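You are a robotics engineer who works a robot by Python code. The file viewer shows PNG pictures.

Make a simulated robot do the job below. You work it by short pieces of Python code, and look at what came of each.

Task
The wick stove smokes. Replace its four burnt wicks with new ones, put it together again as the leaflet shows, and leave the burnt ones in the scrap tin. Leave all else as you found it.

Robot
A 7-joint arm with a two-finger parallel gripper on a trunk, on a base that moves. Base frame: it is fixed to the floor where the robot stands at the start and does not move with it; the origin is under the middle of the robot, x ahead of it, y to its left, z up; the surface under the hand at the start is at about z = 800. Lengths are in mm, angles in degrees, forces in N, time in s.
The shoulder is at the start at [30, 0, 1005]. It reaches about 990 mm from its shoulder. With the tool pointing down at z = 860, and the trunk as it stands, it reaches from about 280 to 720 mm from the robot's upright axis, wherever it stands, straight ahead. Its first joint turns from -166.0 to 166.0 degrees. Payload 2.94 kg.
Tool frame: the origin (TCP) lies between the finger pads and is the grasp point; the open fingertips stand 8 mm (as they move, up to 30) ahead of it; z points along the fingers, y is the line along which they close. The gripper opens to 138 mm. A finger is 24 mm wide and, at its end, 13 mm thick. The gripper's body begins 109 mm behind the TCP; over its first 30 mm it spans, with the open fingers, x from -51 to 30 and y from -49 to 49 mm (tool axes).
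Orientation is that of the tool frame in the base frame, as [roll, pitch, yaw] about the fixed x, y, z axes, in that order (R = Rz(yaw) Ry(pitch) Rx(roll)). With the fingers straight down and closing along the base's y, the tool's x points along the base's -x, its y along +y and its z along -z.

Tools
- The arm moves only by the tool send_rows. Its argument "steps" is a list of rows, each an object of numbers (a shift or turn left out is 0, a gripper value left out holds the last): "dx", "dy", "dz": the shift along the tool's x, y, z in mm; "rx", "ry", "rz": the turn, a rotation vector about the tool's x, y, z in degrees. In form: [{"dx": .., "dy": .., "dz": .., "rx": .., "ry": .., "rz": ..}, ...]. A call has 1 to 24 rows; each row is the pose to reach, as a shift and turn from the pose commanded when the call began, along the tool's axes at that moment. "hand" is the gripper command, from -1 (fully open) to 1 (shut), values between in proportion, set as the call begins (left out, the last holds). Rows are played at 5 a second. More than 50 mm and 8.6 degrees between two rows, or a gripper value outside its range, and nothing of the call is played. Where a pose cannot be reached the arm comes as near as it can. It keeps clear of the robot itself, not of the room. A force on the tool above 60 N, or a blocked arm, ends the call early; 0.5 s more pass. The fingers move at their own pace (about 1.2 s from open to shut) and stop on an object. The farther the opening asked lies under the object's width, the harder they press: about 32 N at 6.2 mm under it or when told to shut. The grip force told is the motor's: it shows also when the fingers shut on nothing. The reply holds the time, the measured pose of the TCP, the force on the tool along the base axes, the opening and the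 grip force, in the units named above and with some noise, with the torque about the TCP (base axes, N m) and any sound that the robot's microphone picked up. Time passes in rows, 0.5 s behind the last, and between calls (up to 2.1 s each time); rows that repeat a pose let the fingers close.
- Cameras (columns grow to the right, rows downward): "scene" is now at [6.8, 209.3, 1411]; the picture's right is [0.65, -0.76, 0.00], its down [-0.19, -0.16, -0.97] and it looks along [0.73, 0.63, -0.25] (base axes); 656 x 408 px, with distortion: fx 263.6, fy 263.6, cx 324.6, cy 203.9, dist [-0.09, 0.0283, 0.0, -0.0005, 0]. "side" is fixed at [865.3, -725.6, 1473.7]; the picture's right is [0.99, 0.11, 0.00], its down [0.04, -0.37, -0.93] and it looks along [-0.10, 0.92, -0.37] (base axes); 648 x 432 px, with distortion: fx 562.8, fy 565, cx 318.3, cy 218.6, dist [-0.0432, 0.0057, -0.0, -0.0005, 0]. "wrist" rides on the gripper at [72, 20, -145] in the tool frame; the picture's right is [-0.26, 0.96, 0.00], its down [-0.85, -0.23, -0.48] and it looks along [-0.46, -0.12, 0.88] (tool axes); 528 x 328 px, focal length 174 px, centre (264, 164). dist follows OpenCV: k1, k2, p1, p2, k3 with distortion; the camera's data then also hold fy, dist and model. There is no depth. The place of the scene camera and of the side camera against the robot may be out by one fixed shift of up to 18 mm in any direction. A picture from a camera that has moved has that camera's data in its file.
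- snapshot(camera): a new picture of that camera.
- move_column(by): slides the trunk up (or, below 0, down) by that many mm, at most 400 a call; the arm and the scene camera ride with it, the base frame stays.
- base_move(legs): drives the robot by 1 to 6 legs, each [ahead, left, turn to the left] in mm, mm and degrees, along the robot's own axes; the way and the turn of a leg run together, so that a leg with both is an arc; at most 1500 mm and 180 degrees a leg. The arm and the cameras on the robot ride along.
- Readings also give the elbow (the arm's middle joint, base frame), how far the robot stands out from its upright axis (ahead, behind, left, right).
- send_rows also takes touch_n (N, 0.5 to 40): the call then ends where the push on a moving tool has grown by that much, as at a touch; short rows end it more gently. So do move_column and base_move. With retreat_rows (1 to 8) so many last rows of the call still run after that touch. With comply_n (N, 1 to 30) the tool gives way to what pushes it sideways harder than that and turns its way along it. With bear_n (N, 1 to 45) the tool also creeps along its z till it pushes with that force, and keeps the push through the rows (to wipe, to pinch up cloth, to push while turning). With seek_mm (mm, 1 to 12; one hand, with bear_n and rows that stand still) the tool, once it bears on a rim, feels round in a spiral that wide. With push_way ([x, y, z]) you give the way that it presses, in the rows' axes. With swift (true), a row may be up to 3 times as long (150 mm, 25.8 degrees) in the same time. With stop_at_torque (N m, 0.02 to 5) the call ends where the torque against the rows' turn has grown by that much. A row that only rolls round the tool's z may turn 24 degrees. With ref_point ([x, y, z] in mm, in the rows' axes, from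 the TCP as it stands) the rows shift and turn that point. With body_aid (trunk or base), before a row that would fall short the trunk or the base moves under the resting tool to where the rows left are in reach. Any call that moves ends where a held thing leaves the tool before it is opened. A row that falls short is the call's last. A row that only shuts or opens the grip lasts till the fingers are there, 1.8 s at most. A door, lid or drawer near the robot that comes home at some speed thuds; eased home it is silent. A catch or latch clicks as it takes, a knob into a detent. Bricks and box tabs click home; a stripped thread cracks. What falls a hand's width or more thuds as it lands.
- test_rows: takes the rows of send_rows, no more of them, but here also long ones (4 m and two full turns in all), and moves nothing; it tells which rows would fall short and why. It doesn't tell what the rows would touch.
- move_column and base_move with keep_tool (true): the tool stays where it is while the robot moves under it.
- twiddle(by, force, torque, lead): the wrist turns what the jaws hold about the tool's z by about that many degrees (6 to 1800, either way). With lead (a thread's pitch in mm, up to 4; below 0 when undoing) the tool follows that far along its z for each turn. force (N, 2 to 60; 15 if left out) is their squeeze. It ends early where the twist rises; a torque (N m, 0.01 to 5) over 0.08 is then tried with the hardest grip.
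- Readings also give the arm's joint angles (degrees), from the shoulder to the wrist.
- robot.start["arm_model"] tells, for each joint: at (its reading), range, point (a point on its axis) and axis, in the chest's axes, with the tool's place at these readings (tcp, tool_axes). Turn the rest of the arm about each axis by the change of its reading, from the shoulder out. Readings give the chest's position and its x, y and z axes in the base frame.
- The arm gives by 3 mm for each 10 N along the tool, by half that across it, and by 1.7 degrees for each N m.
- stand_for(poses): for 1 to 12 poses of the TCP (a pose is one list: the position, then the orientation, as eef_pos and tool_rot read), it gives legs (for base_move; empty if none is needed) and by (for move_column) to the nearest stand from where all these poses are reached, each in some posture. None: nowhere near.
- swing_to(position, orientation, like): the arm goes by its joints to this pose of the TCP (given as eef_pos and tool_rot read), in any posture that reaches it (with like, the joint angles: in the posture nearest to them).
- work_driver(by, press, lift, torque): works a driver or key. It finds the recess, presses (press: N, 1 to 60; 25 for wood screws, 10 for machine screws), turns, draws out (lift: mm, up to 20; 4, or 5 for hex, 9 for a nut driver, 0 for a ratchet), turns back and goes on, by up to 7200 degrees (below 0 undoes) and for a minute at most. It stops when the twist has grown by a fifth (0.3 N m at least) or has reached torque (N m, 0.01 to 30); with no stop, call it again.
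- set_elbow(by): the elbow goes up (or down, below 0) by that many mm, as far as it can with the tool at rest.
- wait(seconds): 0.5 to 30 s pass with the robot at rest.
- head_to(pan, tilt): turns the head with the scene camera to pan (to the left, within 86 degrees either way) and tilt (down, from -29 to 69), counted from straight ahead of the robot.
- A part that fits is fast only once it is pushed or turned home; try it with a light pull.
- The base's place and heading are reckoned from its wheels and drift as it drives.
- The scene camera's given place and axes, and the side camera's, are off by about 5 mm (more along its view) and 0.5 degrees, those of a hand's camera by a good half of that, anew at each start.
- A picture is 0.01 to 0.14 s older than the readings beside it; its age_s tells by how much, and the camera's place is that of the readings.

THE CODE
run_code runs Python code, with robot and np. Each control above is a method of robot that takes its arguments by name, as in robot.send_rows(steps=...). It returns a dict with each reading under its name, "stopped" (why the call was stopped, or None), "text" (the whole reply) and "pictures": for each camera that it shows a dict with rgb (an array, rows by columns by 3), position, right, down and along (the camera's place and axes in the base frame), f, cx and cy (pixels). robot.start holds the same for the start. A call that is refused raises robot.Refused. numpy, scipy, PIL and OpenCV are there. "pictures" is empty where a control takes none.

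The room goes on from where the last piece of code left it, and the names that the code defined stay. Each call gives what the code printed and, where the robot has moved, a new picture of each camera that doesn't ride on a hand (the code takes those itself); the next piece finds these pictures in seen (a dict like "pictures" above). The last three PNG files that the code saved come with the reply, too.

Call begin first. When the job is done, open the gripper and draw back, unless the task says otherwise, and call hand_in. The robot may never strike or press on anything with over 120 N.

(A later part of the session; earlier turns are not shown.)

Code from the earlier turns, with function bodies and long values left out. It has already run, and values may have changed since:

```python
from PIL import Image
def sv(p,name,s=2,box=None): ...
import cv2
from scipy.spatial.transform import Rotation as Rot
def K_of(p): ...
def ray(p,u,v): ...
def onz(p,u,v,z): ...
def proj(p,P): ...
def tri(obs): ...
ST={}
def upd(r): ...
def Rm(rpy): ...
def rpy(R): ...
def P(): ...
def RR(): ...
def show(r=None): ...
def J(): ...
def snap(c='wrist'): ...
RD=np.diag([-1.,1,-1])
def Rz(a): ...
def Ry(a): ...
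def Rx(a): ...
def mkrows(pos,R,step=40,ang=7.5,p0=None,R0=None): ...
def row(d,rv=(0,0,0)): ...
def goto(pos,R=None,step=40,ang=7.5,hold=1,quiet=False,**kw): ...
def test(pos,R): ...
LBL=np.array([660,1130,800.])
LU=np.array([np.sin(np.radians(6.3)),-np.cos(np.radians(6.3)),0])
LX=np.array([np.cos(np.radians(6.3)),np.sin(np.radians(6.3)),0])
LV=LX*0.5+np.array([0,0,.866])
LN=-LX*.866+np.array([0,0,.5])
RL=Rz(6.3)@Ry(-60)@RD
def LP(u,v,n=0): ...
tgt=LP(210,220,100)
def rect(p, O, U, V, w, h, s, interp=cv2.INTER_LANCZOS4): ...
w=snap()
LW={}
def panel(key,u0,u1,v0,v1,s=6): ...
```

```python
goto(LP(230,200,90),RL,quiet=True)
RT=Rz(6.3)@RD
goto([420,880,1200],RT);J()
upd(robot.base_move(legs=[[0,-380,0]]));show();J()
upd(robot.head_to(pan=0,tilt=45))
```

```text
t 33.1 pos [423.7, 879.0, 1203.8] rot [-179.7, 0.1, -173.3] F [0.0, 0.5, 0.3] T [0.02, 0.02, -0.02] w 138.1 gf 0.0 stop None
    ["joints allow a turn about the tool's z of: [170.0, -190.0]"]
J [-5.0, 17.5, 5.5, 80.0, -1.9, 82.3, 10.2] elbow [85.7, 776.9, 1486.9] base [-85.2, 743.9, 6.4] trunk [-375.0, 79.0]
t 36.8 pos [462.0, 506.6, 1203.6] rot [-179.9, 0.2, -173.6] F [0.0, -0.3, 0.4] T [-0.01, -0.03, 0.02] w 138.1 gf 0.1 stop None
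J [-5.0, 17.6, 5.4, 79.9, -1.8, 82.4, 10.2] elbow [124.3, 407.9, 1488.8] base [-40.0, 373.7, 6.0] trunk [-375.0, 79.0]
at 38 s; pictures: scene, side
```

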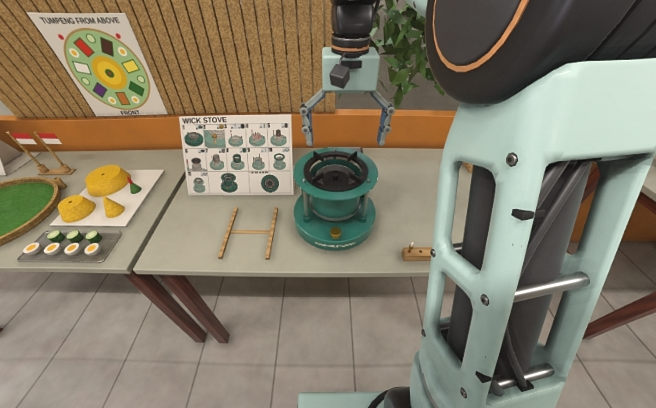

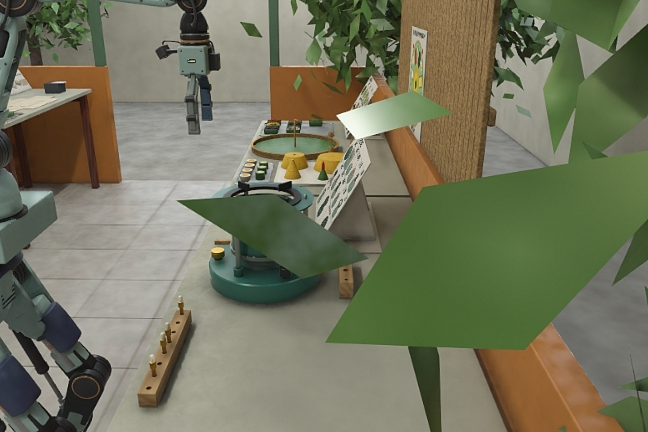

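```python
TA=6.3; RTa=Rz(TA)
def tf(X,Y=None,z=None):
    v=np.array(X,float) if Y is None else np.array([X,Y,z],float)
    return RTa@v
def ft(p): return RTa.T@np.array(p,float)
def Rt(yaw=0,pitch=0): return Rz(TA+yaw)@Ry(-pitch)@RD
upd(robot.base_move(legs=[[80,0,0]]));show();J();print(ST['stands out'])
goto(tf(690,472,1100),Rt(),hold=2);J()
w=snap();W1=w;sv(w,'w',2.5)
def top(p,X,Y,z,half,s):
    # top view in table frame: up = +X, right = -Y
    return rect(p,tf(X+half,Y+half,z),tf(0,-1,0),tf(-1,0,0),2*half,2*half,s)
Image.fromarray(top(w,646,472,1010,160,3)).save('a.png')
```

```text
t 39.1 pos [541.6, 514.5, 1203.0] rot [-179.9, 0.1, -173.7] F [0.6, 0.4, -0.2] T [-0.01, -0.01, 0.02] w 138.1 gf 0.0 stop None
J [-5.0, 17.6, 5.4, 79.9, -1.9, 82.4, 10.2] elbow [202.8, 414.5, 1482.8] base [36.0, 381.0, 6.2] trunk [-375.0, 79.0]
[568.0, 283.0, 283.0, 283.0]
t 40.6 pos [637.0, 546.7, 1102.4] rot [-179.9, 0.1, -173.7] F [-0.6, 0.2, -0.1] T [-0.01, 0.0, 0.0] w 138.1 gf 0.1 stop None
    ['mean force: [1.03, 0.26, -0.14]', "joints allow a turn about the tool's z of: [180.0, -200.0]"]
J [-6.9, 37.0, 5.0, 66.3, -3.3, 76.7, 11.4] elbow [304.9, 442.4, 1420.9] base [36.4, 381.1, 6.2] trunk [-375.0, 79.0]
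at 41 s; pictures: scene, side, w.png, a.png
```

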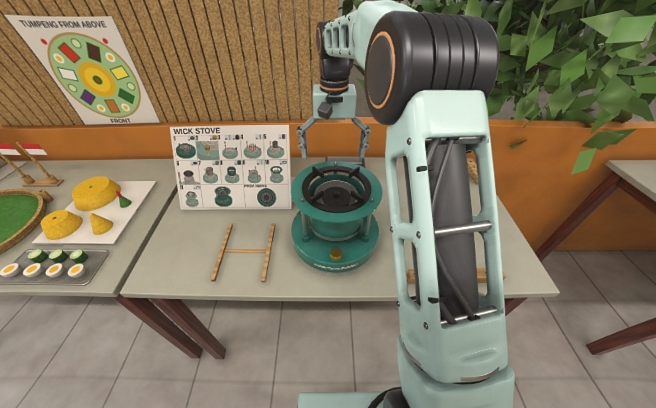

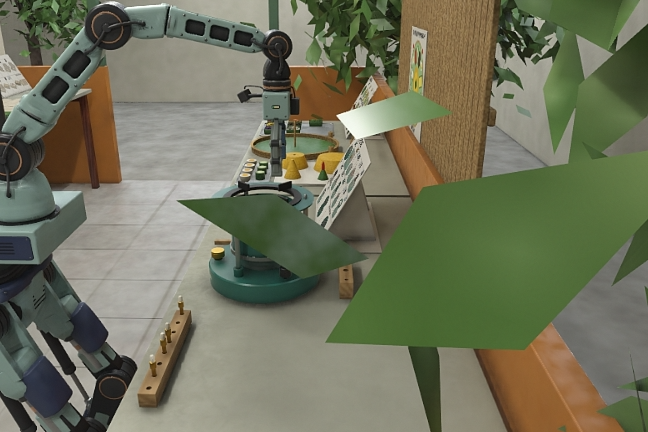

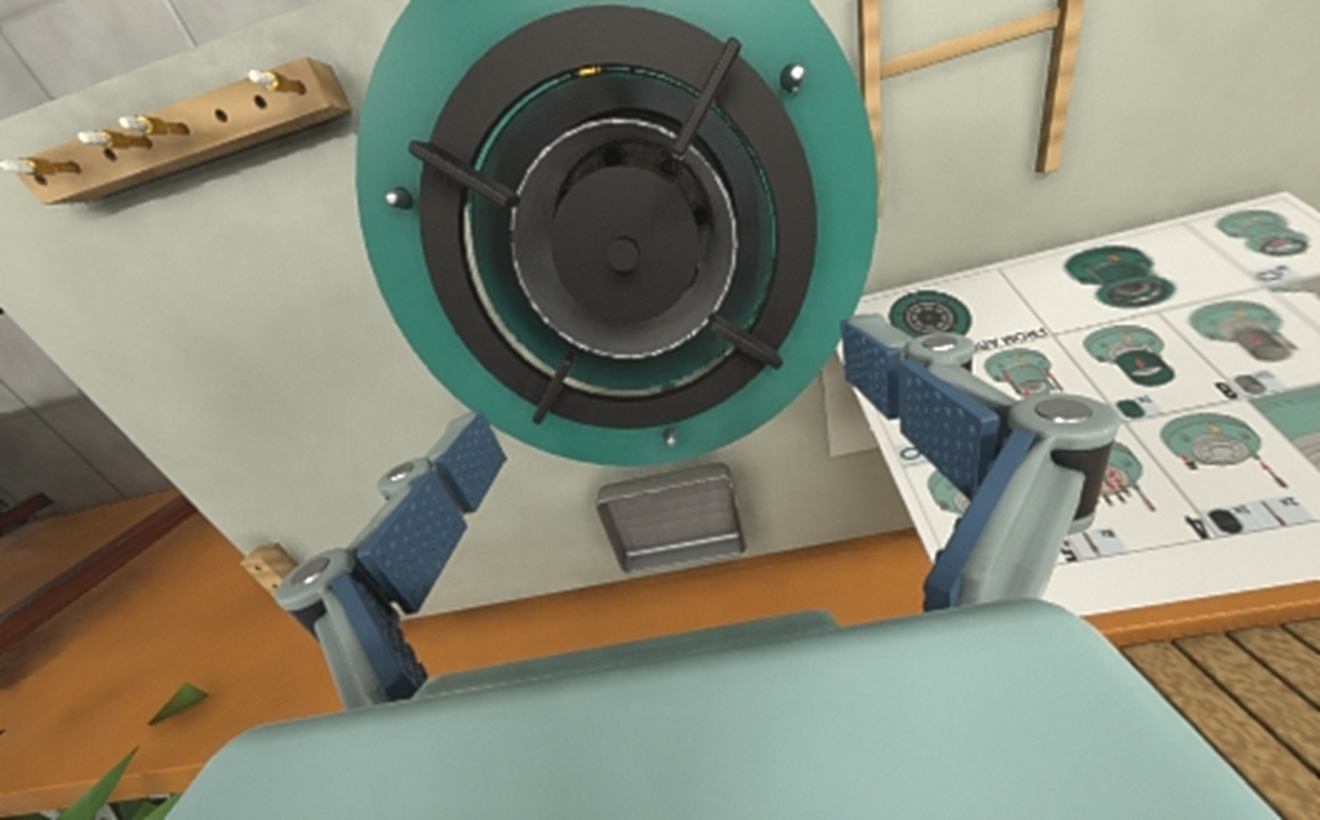

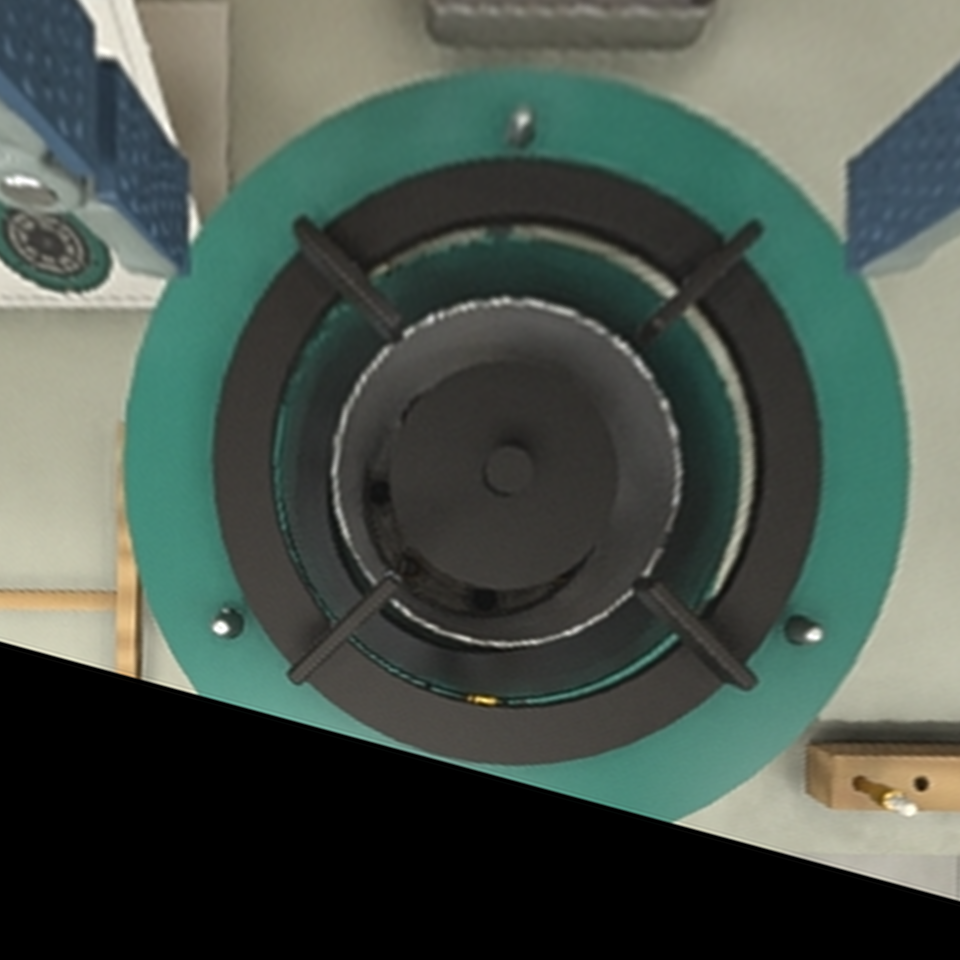

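```python
def wsnap():
    p=snap('wrist'); p['tp']=P(); p['tR']=RR(); return p
W1['tp']=P();W1['tR']=RR()
C0=np.array([648,460.])
CAL=[W1]
for yaw,off,z in [(0,-50,1130),(60,0,1110),(120,40,1090),(170,0,1110),(90,-40,1140),(0,0,1080),(-60,40,1090),(-120,0,1110),(-170,30,1100)]:
    d=Rz(yaw)@np.array([off,0,0])
    goto(tf(C0[0]+d[0],C0[1]+d[1],z),Rt(yaw),hold=3,quiet=True,ang=8.4)
    CAL.append(wsnap()); print(ft(P()),ST['tool_rot'],ST['joint angles'])
def grid(ims,name,nc=3,s=1):
    ims=[i['rgb'] if isinstance(i,dict) else i for i in ims]
    while len(ims)%nc: ims.append(np.zeros_like(ims[0]))
    g=np.vstack([np.hstack(ims[i:i+nc]) for i in range(0,len(ims),nc)]); sv(g,name,s)
grid(CAL[1:],'a')
```

```text
[ 595.7  457.9 1132.5] [-179.9, 0.0, -173.6] [-5.6, 19.5, 5.4, 89.0, -2.0, 71.5, 11.0]
[ 646.9  460.  1106.1] [179.6, 0.1, -113.9] [1.4, 29.5, 15.3, 78.9, -7.5, 72.8, -45.8]
[ 629.9  494.7 1090.1] [-179.9, -0.2, -53.6] [6.2, 29.6, 27.6, 84.3, -14.3, 69.4, -96.9]
[ 646.3  460.4 1109.9] [-179.9, -0.2, -3.6] [15.4, 32.5, 37.4, 79.4, -19.8, 74.4, -147.4]
[ 648.5  419.2 1138.5] [179.9, -0.1, -83.7] [9.2, 28.4, 21.0, 76.4, -10.1, 77.1, -78.5]
[ 647.   462.4 1081.9] [-179.9, -0.1, -173.7] [-6.5, 29.8, 3.8, 81.8, -2.1, 68.6, 10.5]
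[ 669.2  421.5 1090.4] [179.9, -0.2, 126.0] [-10.6, 32.4, -8.8, 76.6, 5.1, 71.4, 61.5]
[ 647.   462.2 1109.6] [-179.9, 0.0, 66.4] [-23.0, 29.8, -20.4, 78.9, 10.5, 73.1, 121.7]
[ 619.6  456.6 1100.2] [179.7, -0.2, 16.4] [-31.6, 27.0, -30.9, 87.3, 14.0, 69.5, 168.2]
at 60 s; pictures: scene, side, a.png
```

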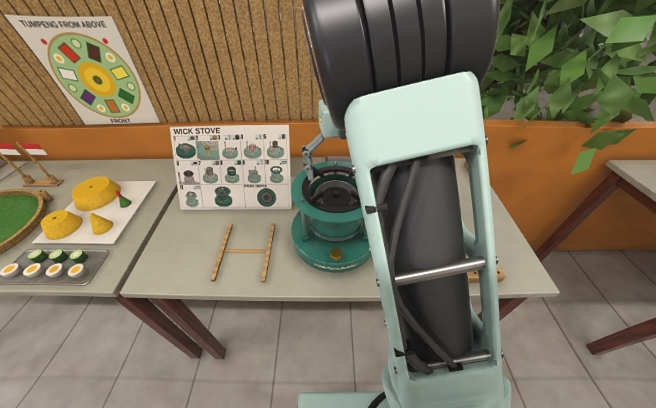

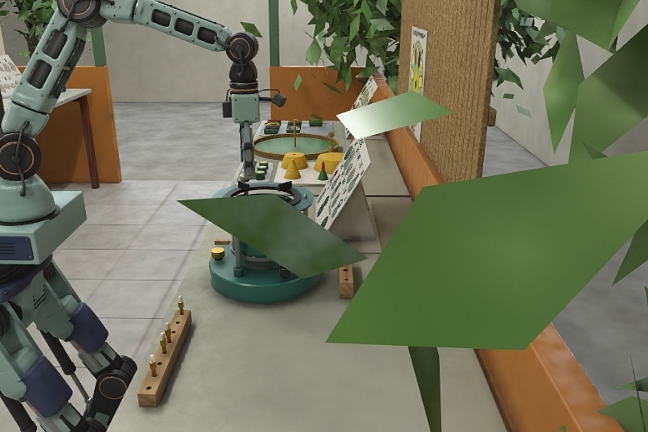

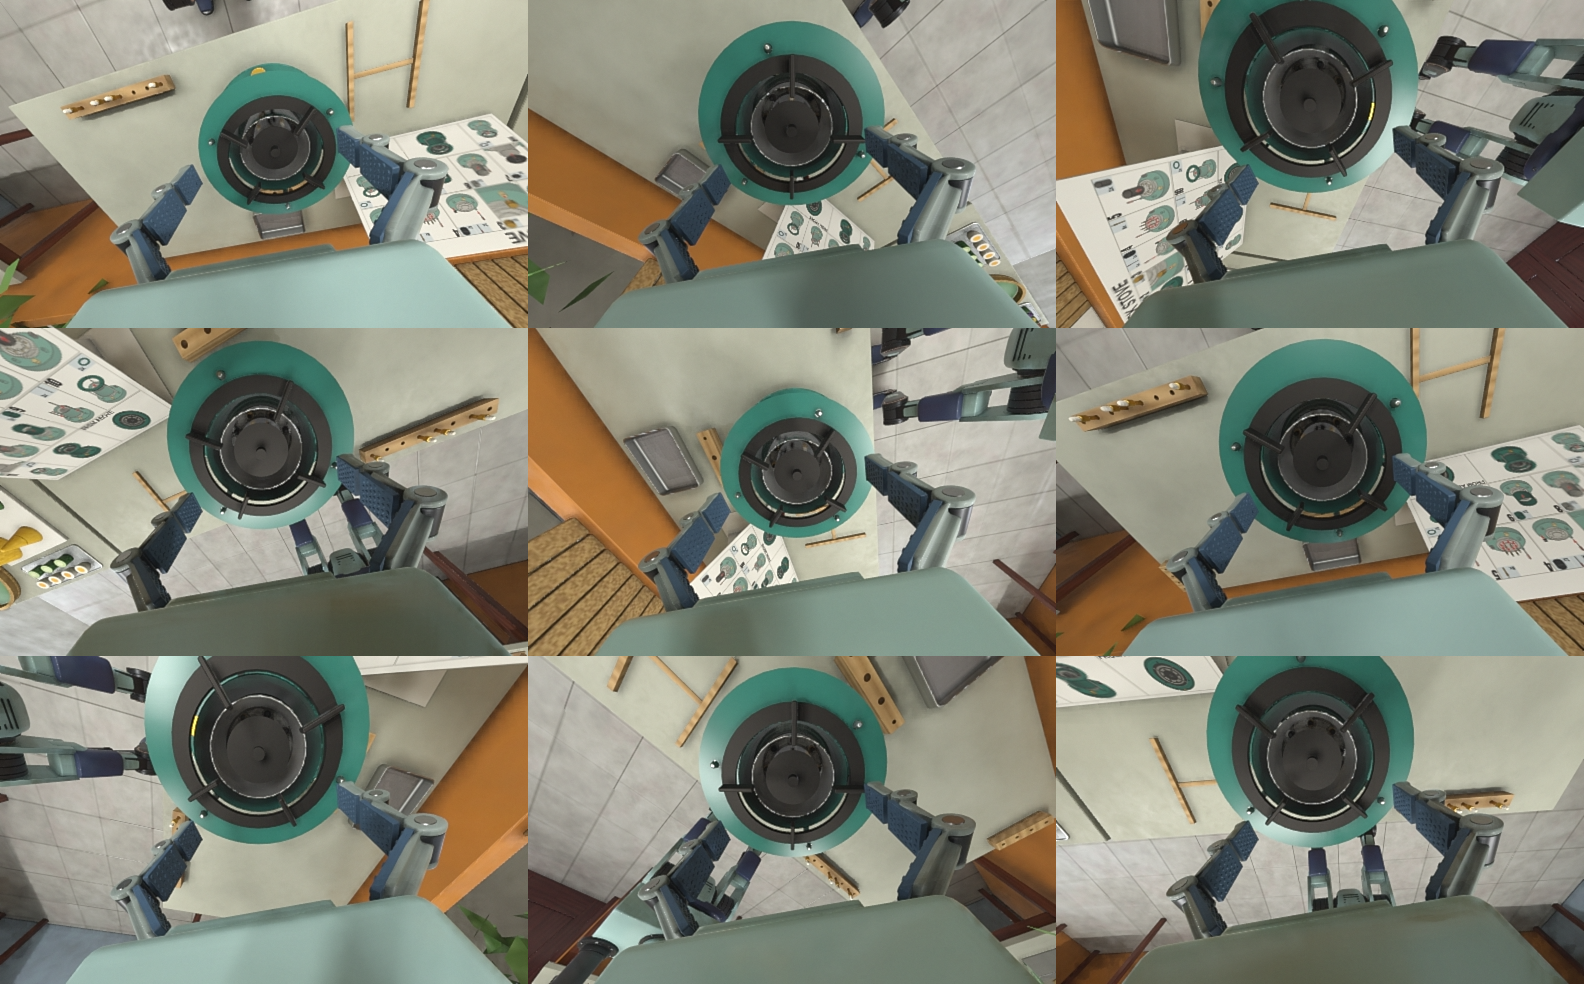

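```python
from scipy.optimize import least_squares
from scipy.ndimage import map_coordinates, gaussian_filter
HE=np.zeros(6)
def cam(p,he=None):
    he=HE if he is None else he
    if 'tR' not in p: return p
    B=np.stack([p['right'],p['down'],p['along']],1)
    B2=B@Rot.from_rotvec(he[3:],degrees=True).as_matrix()
    q=dict(p); q['position']=np.array(p['position'])+p['tR']@he[:3]; q['right'],q['down'],q['along']=B2.T; q.pop('tR'); return q
def pj(p,Xt,he=None):
    q=cam(p,he); X=np.atleast_2d(Xt)@RTa.T
    if 'dist' in q: return np.atleast_2d(proj(q,X))
    X=X-q['position']; c=X@q['along']
    return np.stack([X@q['right']/c*q['f']+q['cx'],X@q['down']/c*q['f']+q['cy']],1)
def unp(p,uv,z,he=None):
    q=cam(p,he); uv=np.atleast_2d(uv)
    if 'dist' in q: return np.array([ft(onz(q,u,v,z)) for u,v in uv])
    w=((uv[:,0]-q['cx'])/q['f'])[:,None]*q['right']+((uv[:,1]-q['cy'])/q['f'])[:,None]*q['down']+q['along']
    return (q['position']+w*((z-q['position'][2])/w[:,2])[:,None])@RTa
def trit(obs):
    X,e=tri([(cam(p),u,v) for p,u,v in obs]); return ft(X),e
def circ(c,n=120,a0=0,a1=360):
    a=np.radians(np.linspace(a0,a1,n,endpoint=False)); return np.stack([c[0]+c[3]*np.cos(a),c[1]+c[3]*np.sin(a),np.full(n,c[2])],1)
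def edges(p,c,chan,sign,win=6,n=120,thr=6,a0=0,a1=360):
    im=gaussian_filter(chan(p['rgb'].astype(float)),0.6)
    A=pj(p,circ(c,n,a0,a1));B=pj(p,circ([c[0],c[1],c[2],c[3]+1],n,a0,a1));T=pj(p,circ(c,n,a0+.5,a1+.5))-A
    N=np.stack([T[:,1],-T[:,0]],1);N/=np.linalg.norm(N,axis=1)[:,None];N*=np.sign(((B-A)*N).sum(1))[:,None]
    ts=np.arange(-win,win+.01,.25);out=[]
    H,Wd=im.shape
    for a,nn in zip(A,N):
        q=a+ts[:,None]*nn
        if q.min()<1 or q[:,0].max()>Wd-2 or q[:,1].max()>H-2: continue
        v=map_coordinates(im,[q[:,1],q[:,0]],order=1)
        g=(v[4:]-v[:-4])*sign if sign else v[2:-2]-np.median(v)
        i=np.argmax(g)
        if g[i]<thr or i==0 or i==len(g)-1: continue
        lo=max(0,i-4);hi=min(len(g),i+5);ww=np.clip(g[lo:hi]-g[i]*.5,0,None)
        out.append(a+nn*(ts[2:-2][lo:hi]@ww/ww.sum()))
    return np.array(out).reshape(-1,2)
green=lambda a:a[...,1]-a[...,0]
gray=lambda a:a.mean(2)
def fitcircs(views,specs,fit_he=False,iters=(7,4,2.5)):
    global HE
    cs=[np.array(s[0],float) for s in specs]; he=HE.copy()
    for win in iters:
        E=[[edges(p,c,s[1],s[2],win) for p in views] for c,s in zip(cs,specs)]
        def res(x):
            h=x[-6:] if fit_he else HE; o=[]
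            for k in range(len(cs)):
                c=x[4*k:4*k+4]
                for p,e in zip(views,E[k]):
                    if len(e): X=unp(p,e,c[2],h); o.append(np.hypot(X[:,0]-c[0],X[:,1]-c[1])-c[3])
            if fit_he: o.append(h/np.array([3,3,3,.3,.3,.3])*.7)
            return np.concatenate(o)
        x0=np.concatenate(cs+([HE] if fit_he else []))
        s=least_squares(res,x0,loss='cauchy',f_scale=.7)
        cs=[s.x[4*k:4*k+4] for k in range(len(cs))]
        if fit_he: HE=s.x[-6:]
    print('med res',np.median(np.abs(s.fun)).round(2),len(s.fun))
    return cs
specs=[([648,460,1010,131],green,-1),([648,460,1013,101],green,1),([648,460,985,63],gray,0)]
cs=fitcircs(CAL,specs[:2]);print(cs)
cs=fitcircs(CAL,[(c,s[1],s[2]) for c,s in zip(cs,specs)],True);print(cs,np.round(HE,2).tolist())
```

```text
med res 0.68 2032
[array([ 650.5,  462.8, 1022.8,  124.3]), array([ 650.9,  462.8, 1026. ,   95. ])]
med res 0.51 2078
[array([ 650.6,  463. , 1023.4,  123.6]), array([ 650.9,  463. , 1027. ,   94.4])] [-1.43, -1.11, -0.01, 0.23, 0.22, 0.42]
at 60 s; pictures: none, as the robot has not moved
```

```python
def topv(p,X,Y,z,half,s,cs=()):
    im=top(cam(p),X,Y,z,half,s).copy()
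    for c in cs:
        if len(c)==4: cv2.circle(im,(int(round(((Y+half-c[1])*s-.5)*16)),int(round(((X+half-c[0])*s-.5)*16))),int(c[3]*s*16),(255,0,0),1,cv2.LINE_AA,4)
        else: cv2.drawMarker(im,(int((Y+half-c[1])*s),int((X+half-c[0])*s)),(255,0,0),0,9)
    return im
grid([topv(p,650.6,463,1024,135,2,cs) for p in CAL[1:]],'a')
for i in range(4):
    upd(robot.wait(seconds=.5)); p=snap(); print(ST['eef_pos'],ST['tool_rot'],p['position'],np.round(p['along'],4).tolist(), RR().T@(p['position']-P()))
```

```text
[565.9, 521.9, 1100.2] [179.7, -0.1, 16.5] [ 639.7  524.2 1244.8] [-0.4703, -0.0164, -0.8823] [  71.7   19.5 -144.4]
[565.9, 521.9, 1100.2] [179.7, -0.1, 16.5] [ 639.6  524.2 1244.8] [-0.4703, -0.0164, -0.8823] [  71.6   19.5 -144.4]
[565.9, 521.9, 1100.2] [179.7, -0.1, 16.5] [ 639.6  524.2 1244.9] [-0.4702, -0.0164, -0.8823] [  71.6   19.5 -144.5]
[565.9, 521.9, 1100.2] [179.7, -0.1, 16.5] [ 639.6  524.2 1244.8] [-0.4703, -0.0164, -0.8823] [  71.6   19.5 -144.4]
at 62 s; pictures: scene, side, a.png
```

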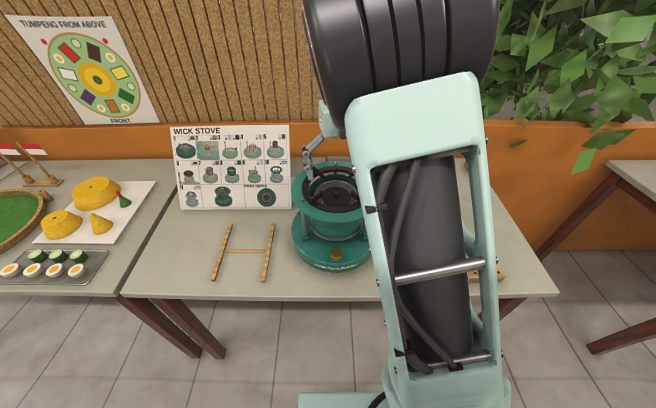

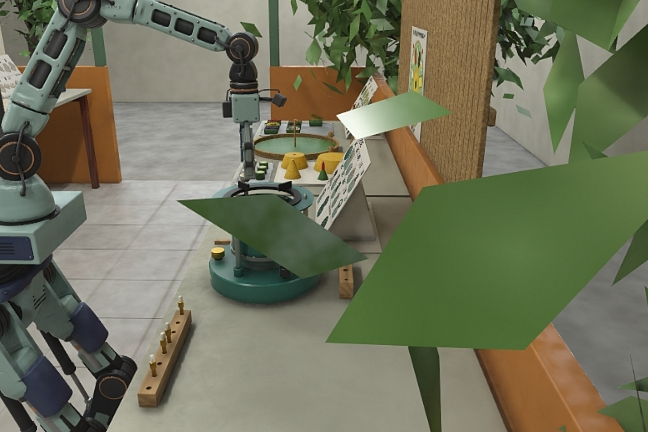

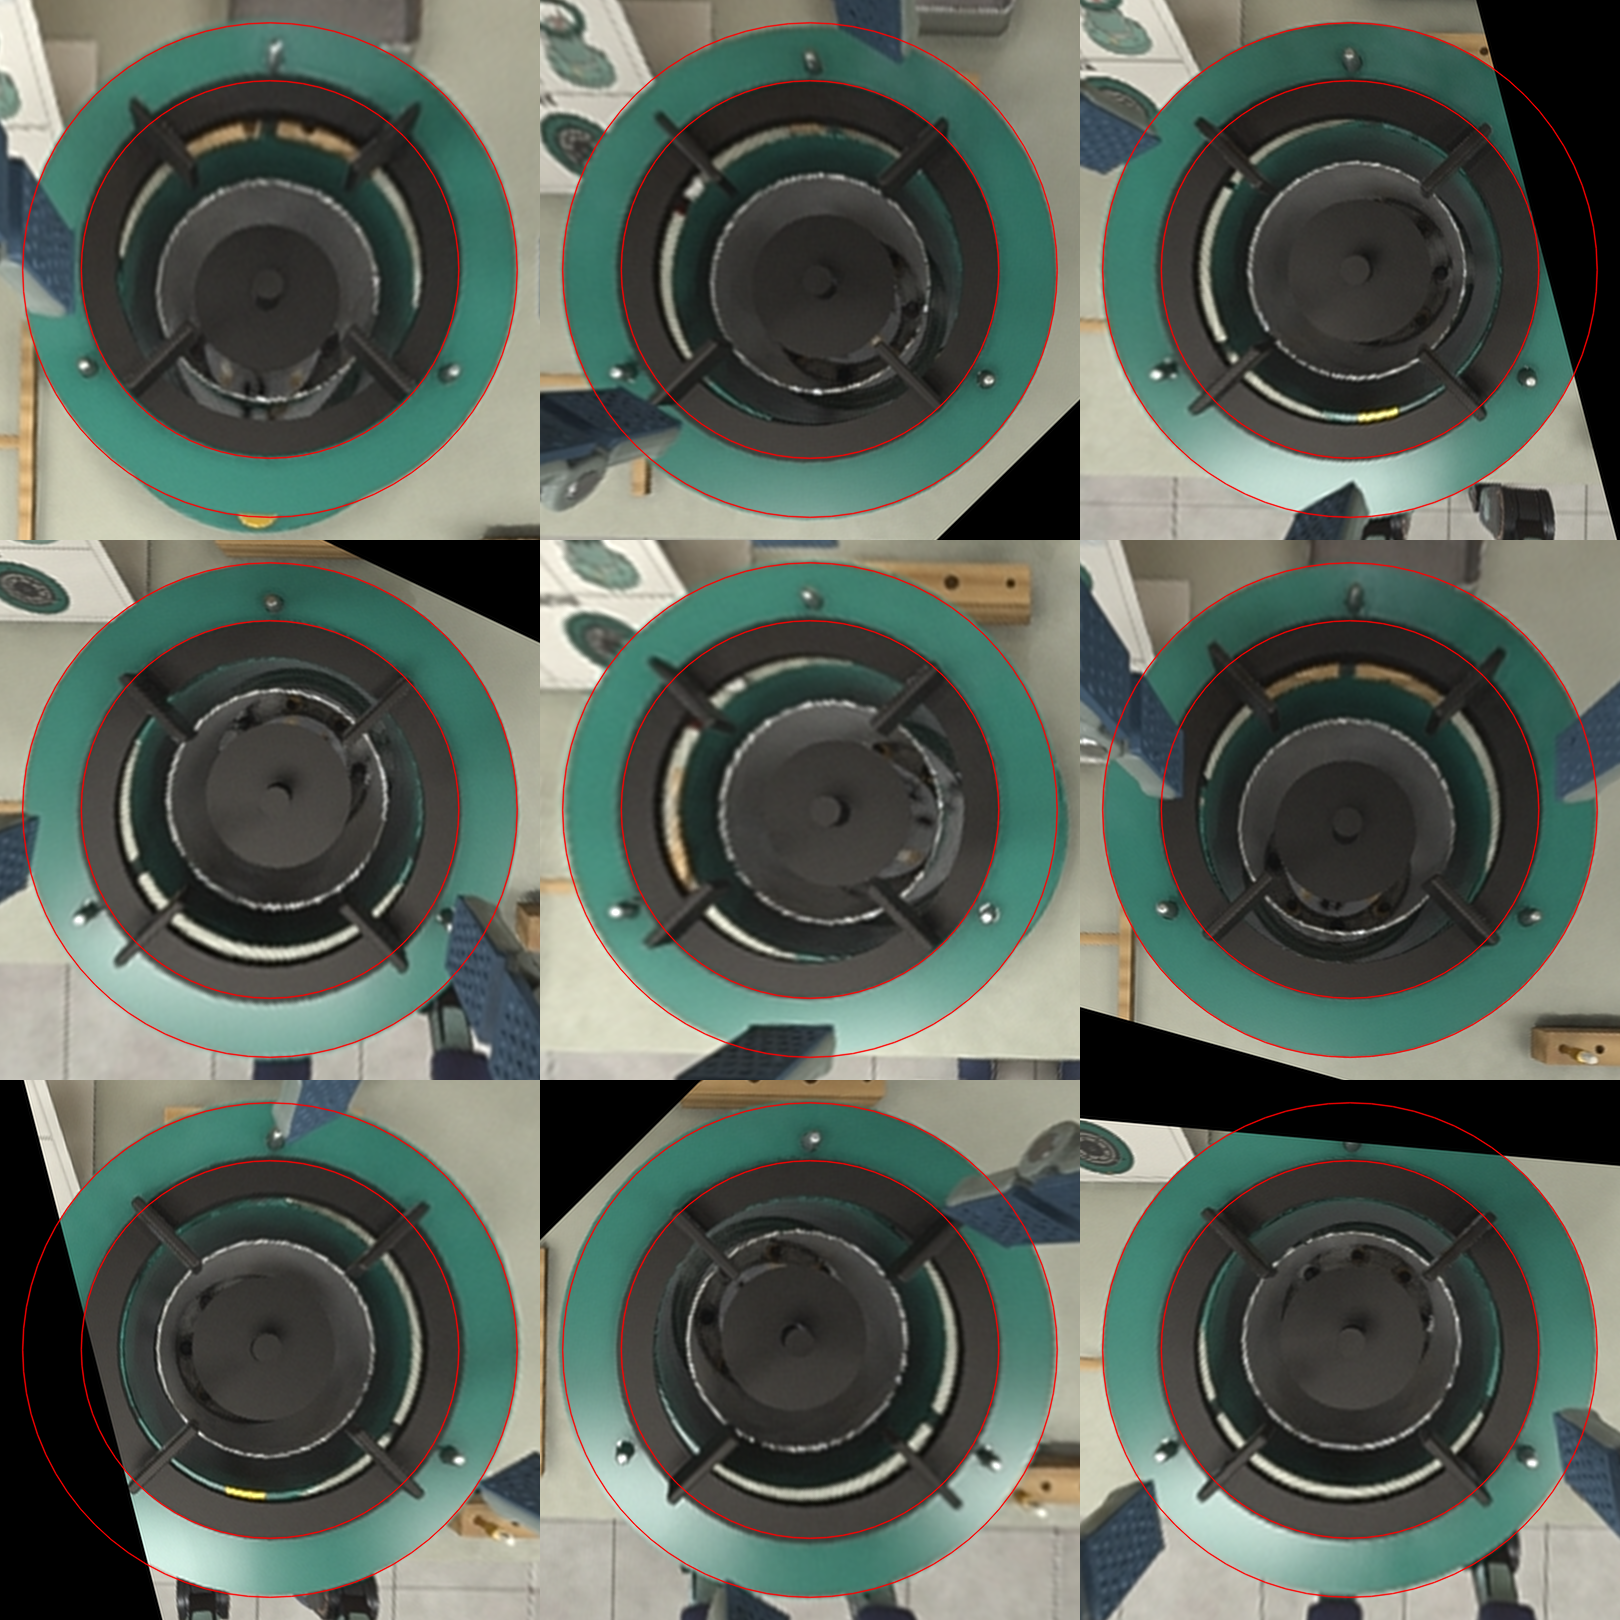

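```python
def T(): return ft(P())
def showt():
    s=ST; Rr=RTa.T@RR()@RD.T; e=Rot.from_matrix(Rr).as_euler('xyz',degrees=True)
    mf=[l for l in s['text'].split('\n') if not any(l.startswith(k) for k in('time_s','eef_pos','tool_rot','wrist_force','ft_torque','grip_width','finger_force','joint angles','elbow','trunk travel','robot x','stands out','chest ','head pan','joints allow'))]
    print('t',s['time_s'],'T',T(),'e',e,'F',ft(s['wrist_force']),'Tq',np.round(ft(s['ft_torque']),2).tolist(),'w',s['grip_width'],'gf',s['finger_force'],'stop',s['stopped'],mf)
def go(Xt,R=None,fix=1,tol=.5,quiet=False,hold=2,**kw):
    R=RR() if R is None else R
    r=goto(tf(Xt),R,hold=hold,quiet=True,**kw)
    for i in range(fix):
        if r['stopped']: break
        if np.linalg.norm(T()-Xt)<tol and Rot.from_matrix(RR().T@R).magnitude()<np.radians(.25): break
        r=goto(tf(Xt),R,hold=2,quiet=True,**kw)
    if not quiet: showt()
    return r
go([620,460,1130],Rt(-60),fix=0,ang=8.4)
go([620,440,1130],Rt(60),fix=0,ang=8.4)
test(tf(640,440,1100),Rt(70,65))
```

```text
t 65.7 T [ 617.5  457.4 1128.2] e [ -0.1   0.1 -60. ] F [-0.5 -0.2  0.9] Tq [-0.04, -0.01, 0.05] w 138.1 gf 0.1 stop None ['mean force: [-0.07, 0.13, -0.19]']
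t 69.4 T [ 620.1  440.5 1131.5] e [-0.1 -0.2 59.9] F [ 0.5  0.6 -0.1] Tq [0.01, -0.0, -0.02] w 138.1 gf 0.1 stop None ['mean force: [0.03, 0.34, 0.0]']
every row is in reach
at 69 s; pictures: scene, side
```

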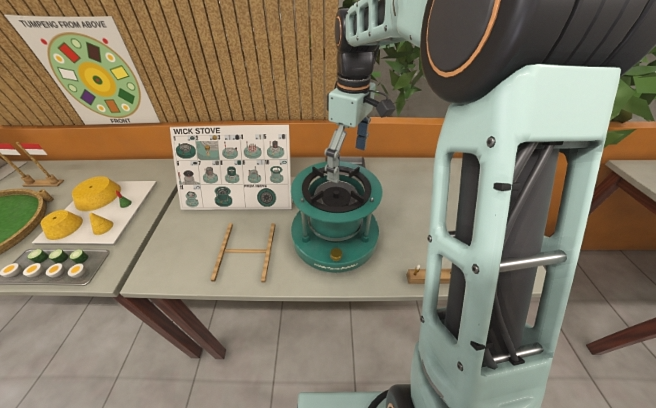

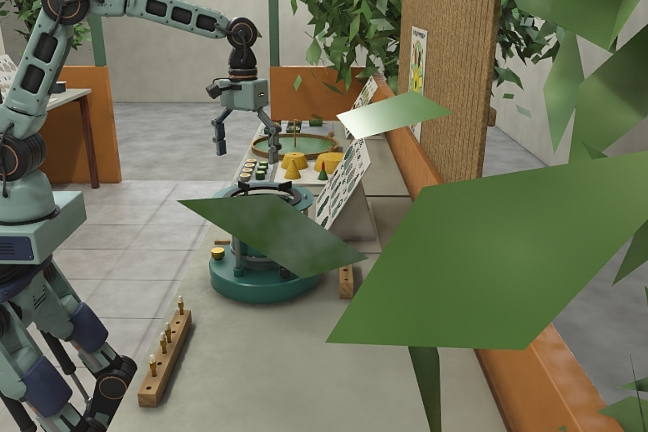

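```python
go([635,420,1105],Rt(70,62),fix=0);J()
V1=wsnap()
go([610,340,1095],Rt(70,62),fix=0)
V2=wsnap()
def upr(p,name,s=3,box=None):
    im=Image.fromarray(p['rgb'])
    if box: im=im.crop(box)
    im.resize((int(im.width*s),int(im.height*s)),Image.LANCZOS).rotate(180).save(name+'.png')
upr(V1,'a',3,(0,0,528,230));upr(V2,'b',3,(0,0,528,230))
```

```text
t 71.7 T [ 636.   419.2 1105.2] e [ -0.7 -61.8  70.9] F [ 0.6  0.2 -0.3] Tq [-0.02, 0.01, 0.0] w 138.1 gf 0.0 stop None ['mean force: [0.18, 0.06, -0.03]']
J [41.7, 31.6, 25.2, 104.6, 57.7, 63.1, -126.2] elbow [249.2, 272.6, 1446.1] base [36.4, 381.1, 6.2] trunk [-375.0, 79.0]
t 72.9 T [ 608.7  340.6 1092.4] e [  0.8 -62.2  68.9] F [-0.4  0.2  0.2] Tq [-0.01, 0.02, 0.0] w 138.1 gf 0.1 stop None ['mean force: [-0.18, -0.41, 0.2]']
at 73 s; pictures: scene, side, a.png, b.png
```

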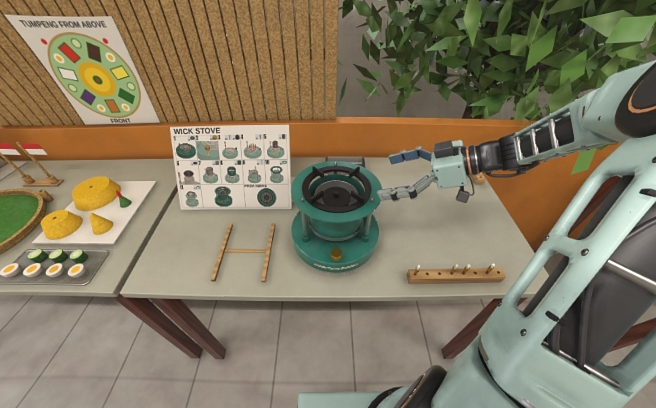

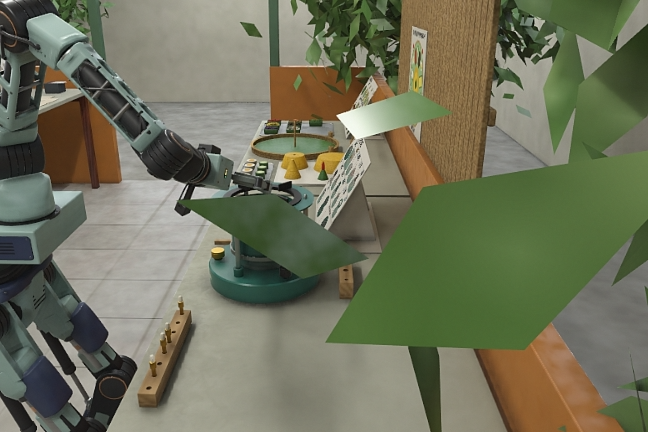

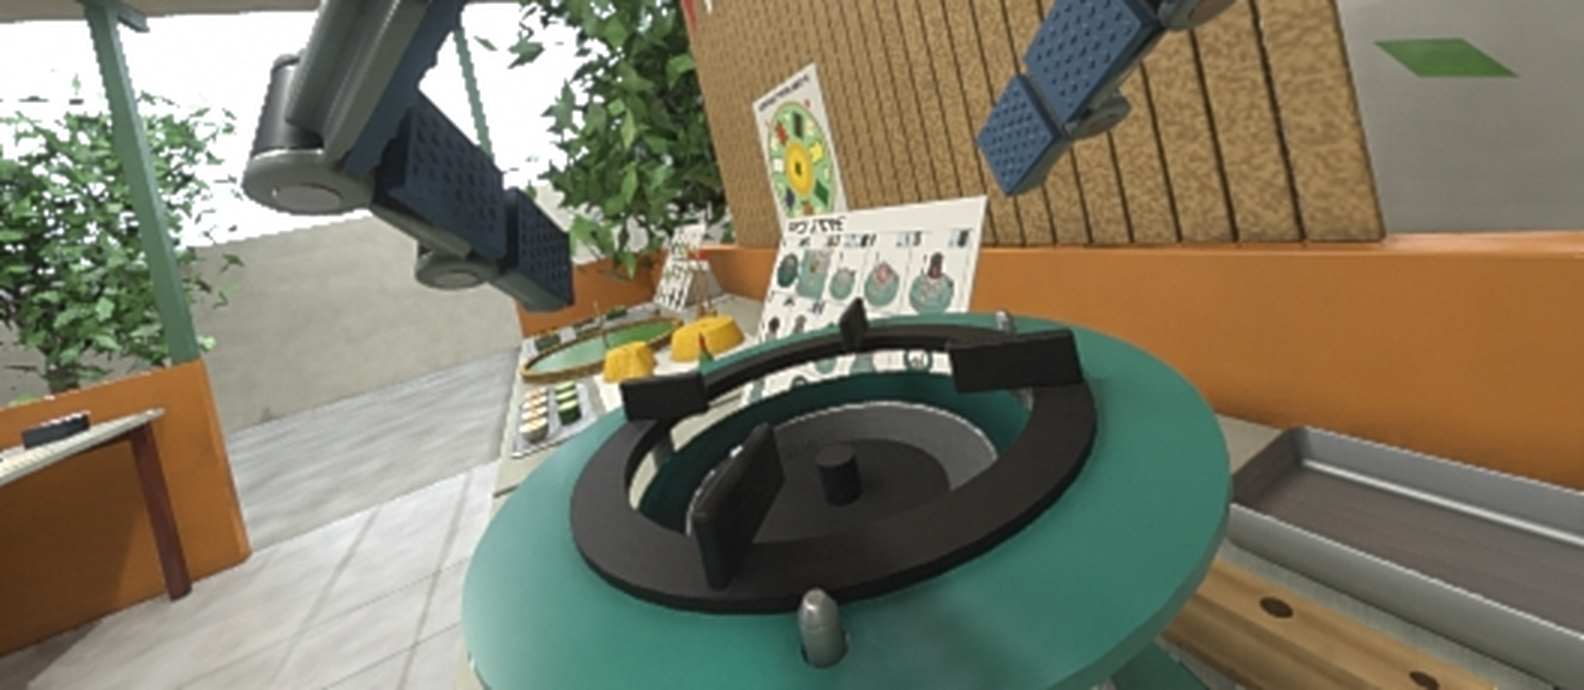

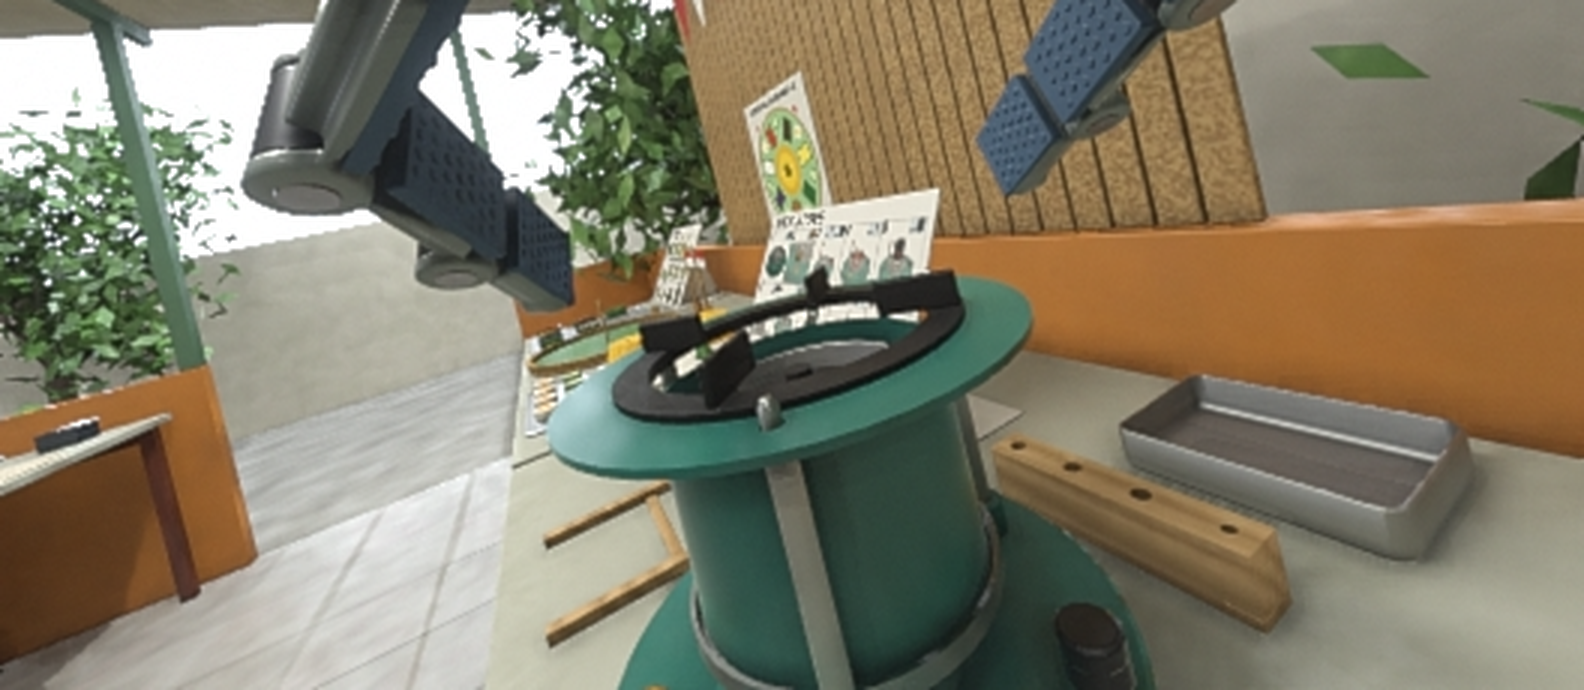

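```python
go([560,250,1130],Rt(0),fix=0,ang=8.4)
upd(robot.base_move(legs=[[40,0,0]]));J();print(ST['stands out'],ft([*ST['robot x, y, heading'][:2],0]))
go([560,120,930],Rt(0),fix=0);R1=wsnap()
go([560,120,930],Rt(70),fix=0);R2=wsnap()
go([520,120,900],Rt(0),fix=0);R3=wsnap()
grid([R1,R2,R3],'a',2,1.5)
```

```text
t 75.7 T [ 561.   250.  1132.5] e [-0.1  0.1 -0.2] F [ 0.5  0.5 -0.8] Tq [0.0, 0.01, -0.03] w 138.1 gf 0.1 stop None ['mean force: [-0.35, -0.41, -0.01]']
J [18.6, 15.7, 4.1, 94.4, -1.3, 70.0, -14.4] elbow [229.6, 363.3, 1492.6] base [75.5, 384.7, 6.2] trunk [-375.0, 79.0]
[535.0, 283.0, 283.0, 283.0] [117.3 374.1   0. ]
t 78.7 T [561. 123. 930.] e [-0.   0.1 -0.1] F [-0.8  0.4  0. ] Tq [0.03, -0.0, -0.02] w 138.1 gf 0.1 stop None ['mean force: [0.23, -0.77, -0.81]']
t 81.5 T [560.2 117.1 930.7] e [ 0.1 -0.1 70.1] F [0.3 0.4 0.2] Tq [0.01, -0.02, -0.03] w 138.1 gf 0.1 stop None ['mean force: [-0.51, 0.23, 0.18]']
t 83.9 T [519.2 118.4 899.9] e [-0.  -0.3  0. ] F [-0.  -0.1 -0.8] Tq [0.0, 0.0, 0.03] w 138.1 gf 0.1 stop None ['mean force: [-0.42, -0.08, -0.27]']
at 84 s; pictures: scene, side, a.png
```

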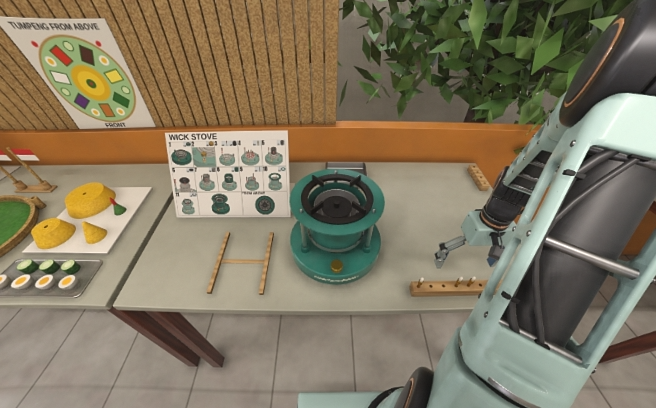

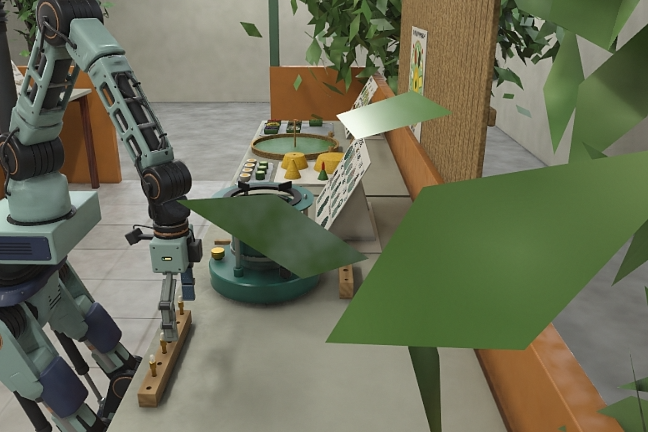

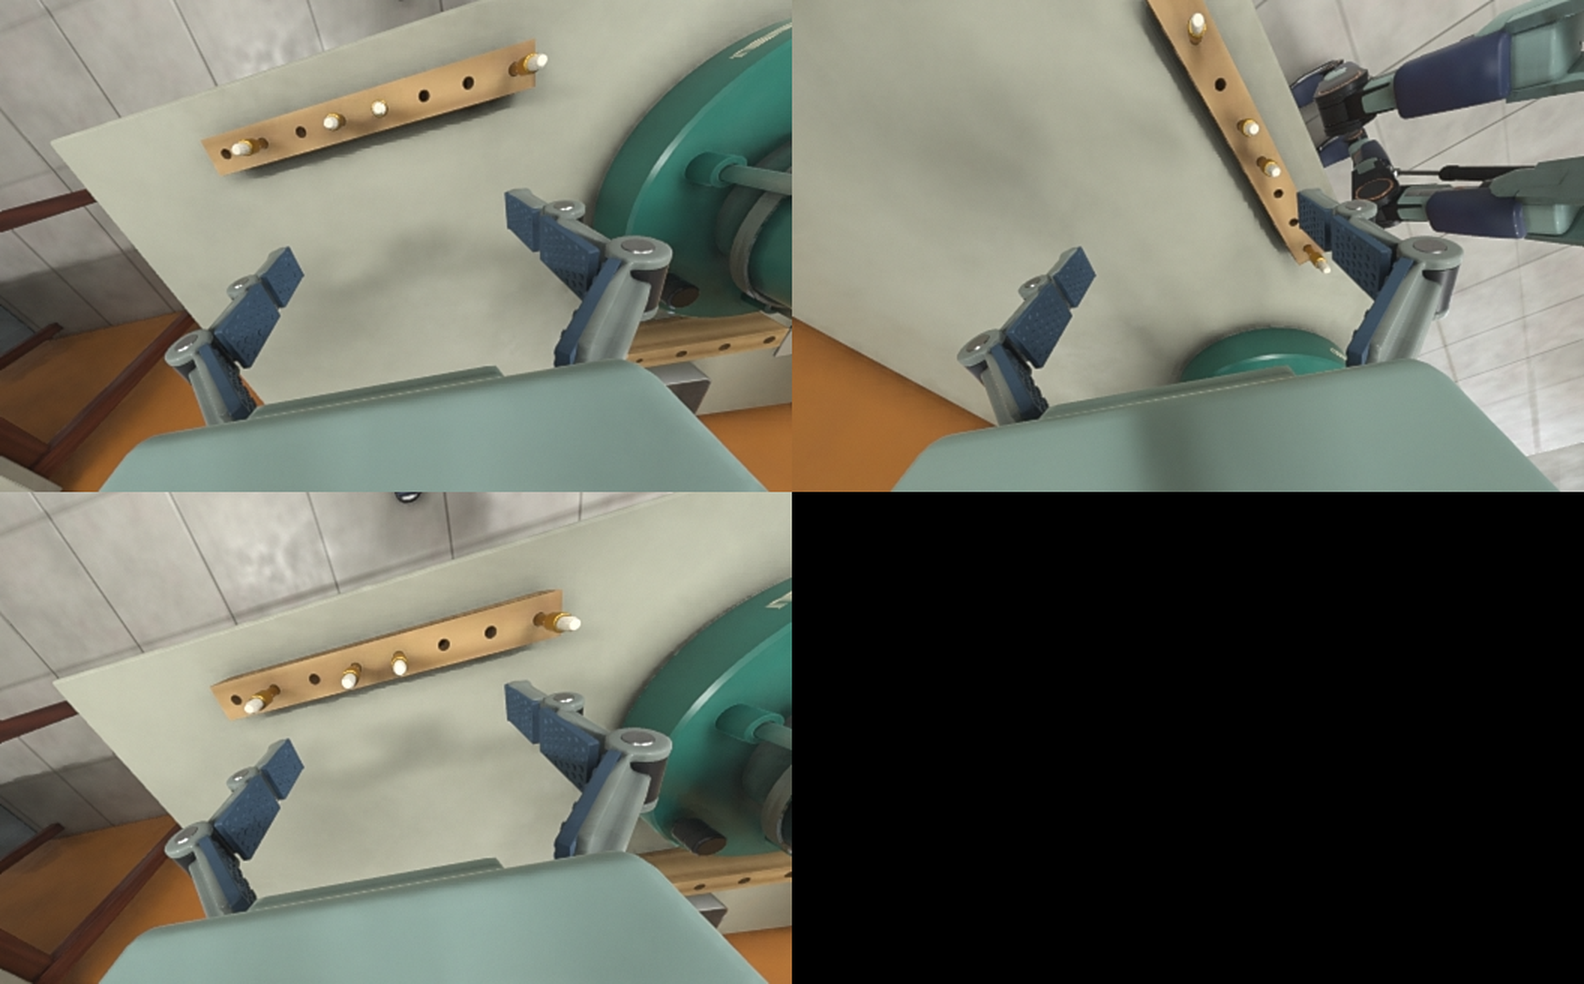

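```python
h0=unp(R3,np.array([[236,699-492],[314,679-492],[443,645-492],[490,632-492]])/1.5,825);print(h0)
RC=[R1,R2,R3]
for X,Y,z,yaw,pit in [(470,140,900,0,0),(480,100,980,-45,0),(490,120,910,-90,0),(470,130,920,-140,0),(470,100,910,-165,0),(500,60,940,-90,15),(540,120,930,0,25),(490,130,910,45,0),(490,150,900,90,0),(470,130,920,135,0),(450,110,910,165,0),(500,180,930,90,20)]:
    go([X,Y,z],Rt(yaw,pit),fix=0,quiet=True,hold=3,ang=8.4)
    RC.append(wsnap()); print(T(),ST['stopped'],ST['joint angles'])
def blob(p,X,half=7,s=6,dark=True):
    im=gray(top(cam(p),X[0],X[1],X[2],half,s).astype(float)); 
    if im.min()<1: return None
    bg=np.percentile(im,75); m=np.clip((bg-im)/(bg-im.min())-.45,0,.25)
    from scipy.ndimage import label
    L,n=label(m>0); k=L[np.unravel_index(np.argmin(gaussian_filter(im,s)),im.shape)]
    m=m*(L==k); a=(m>0).sum()/s/s
    yy,xx=np.indices(im.shape); cy=(m*yy).sum()/m.sum();cx=(m*xx).sum()/m.sum()
    return np.array([X[0]+half-(cy+.5)/s,X[1]+half-(cx+.5)/s,X[2]]),a,im.min()
grid([top(cam(p),h[0],h[1],825,10,5) for h in h0 for p in RC],'a',len(RC))
```

```text
[[487.7 -19.  825. ]
 [489.6  54.6 825. ]
 [491.7 165.7 825. ]
 [491.9 203.2 825. ]]
[472.4 140.4 900.2] None [34.7, 27.5, -1.0, 122.4, 0.4, 30.2, -36.3]
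[477.6 101.6 979.5] None [28.5, 21.6, -13.0, 114.4, 6.8, 44.6, -0.5]
[490.8 119.6 909.9] None [19.3, 30.5, -20.5, 116.8, 17.7, 35.6, 38.2]
[469.1 128.4 920. ] None [8.3, 29.5, -33.9, 121.1, 26.9, 36.9, 78.9]
[470.5 101.  912.1] None [8.7, 34.3, -38.4, 117.7, 34.0, 39.3, 95.4]
[498.3  59.8 940. ] None [8.9, 30.0, -31.1, 116.3, 5.8, 28.5, 49.4]
[544.2 119.9 928.4] None [75.5, 30.7, 38.7, 126.4, -8.9, 10.1, -35.6]
[487.3 129.2 911.9] None [66.3, 33.1, 36.5, 118.5, -31.2, 38.3, -54.1]
[489.3 151.6 900. ] None [71.1, 37.5, 45.5, 120.9, -43.0, 39.1, -86.7]
[472.1 129.8 919. ] None [83.6, 40.5, 57.4, 120.9, -49.1, 46.5, -130.2]
[447.7 109.9 909.4] None [91.1, 45.3, 62.1, 122.2, -56.5, 49.1, -158.7]
[502.3 180.7 930.6] None [80.5, 45.7, 54.6, 110.8, -23.8, 53.3, -105.7]
at 108 s; pictures: scene, side, a.png
```

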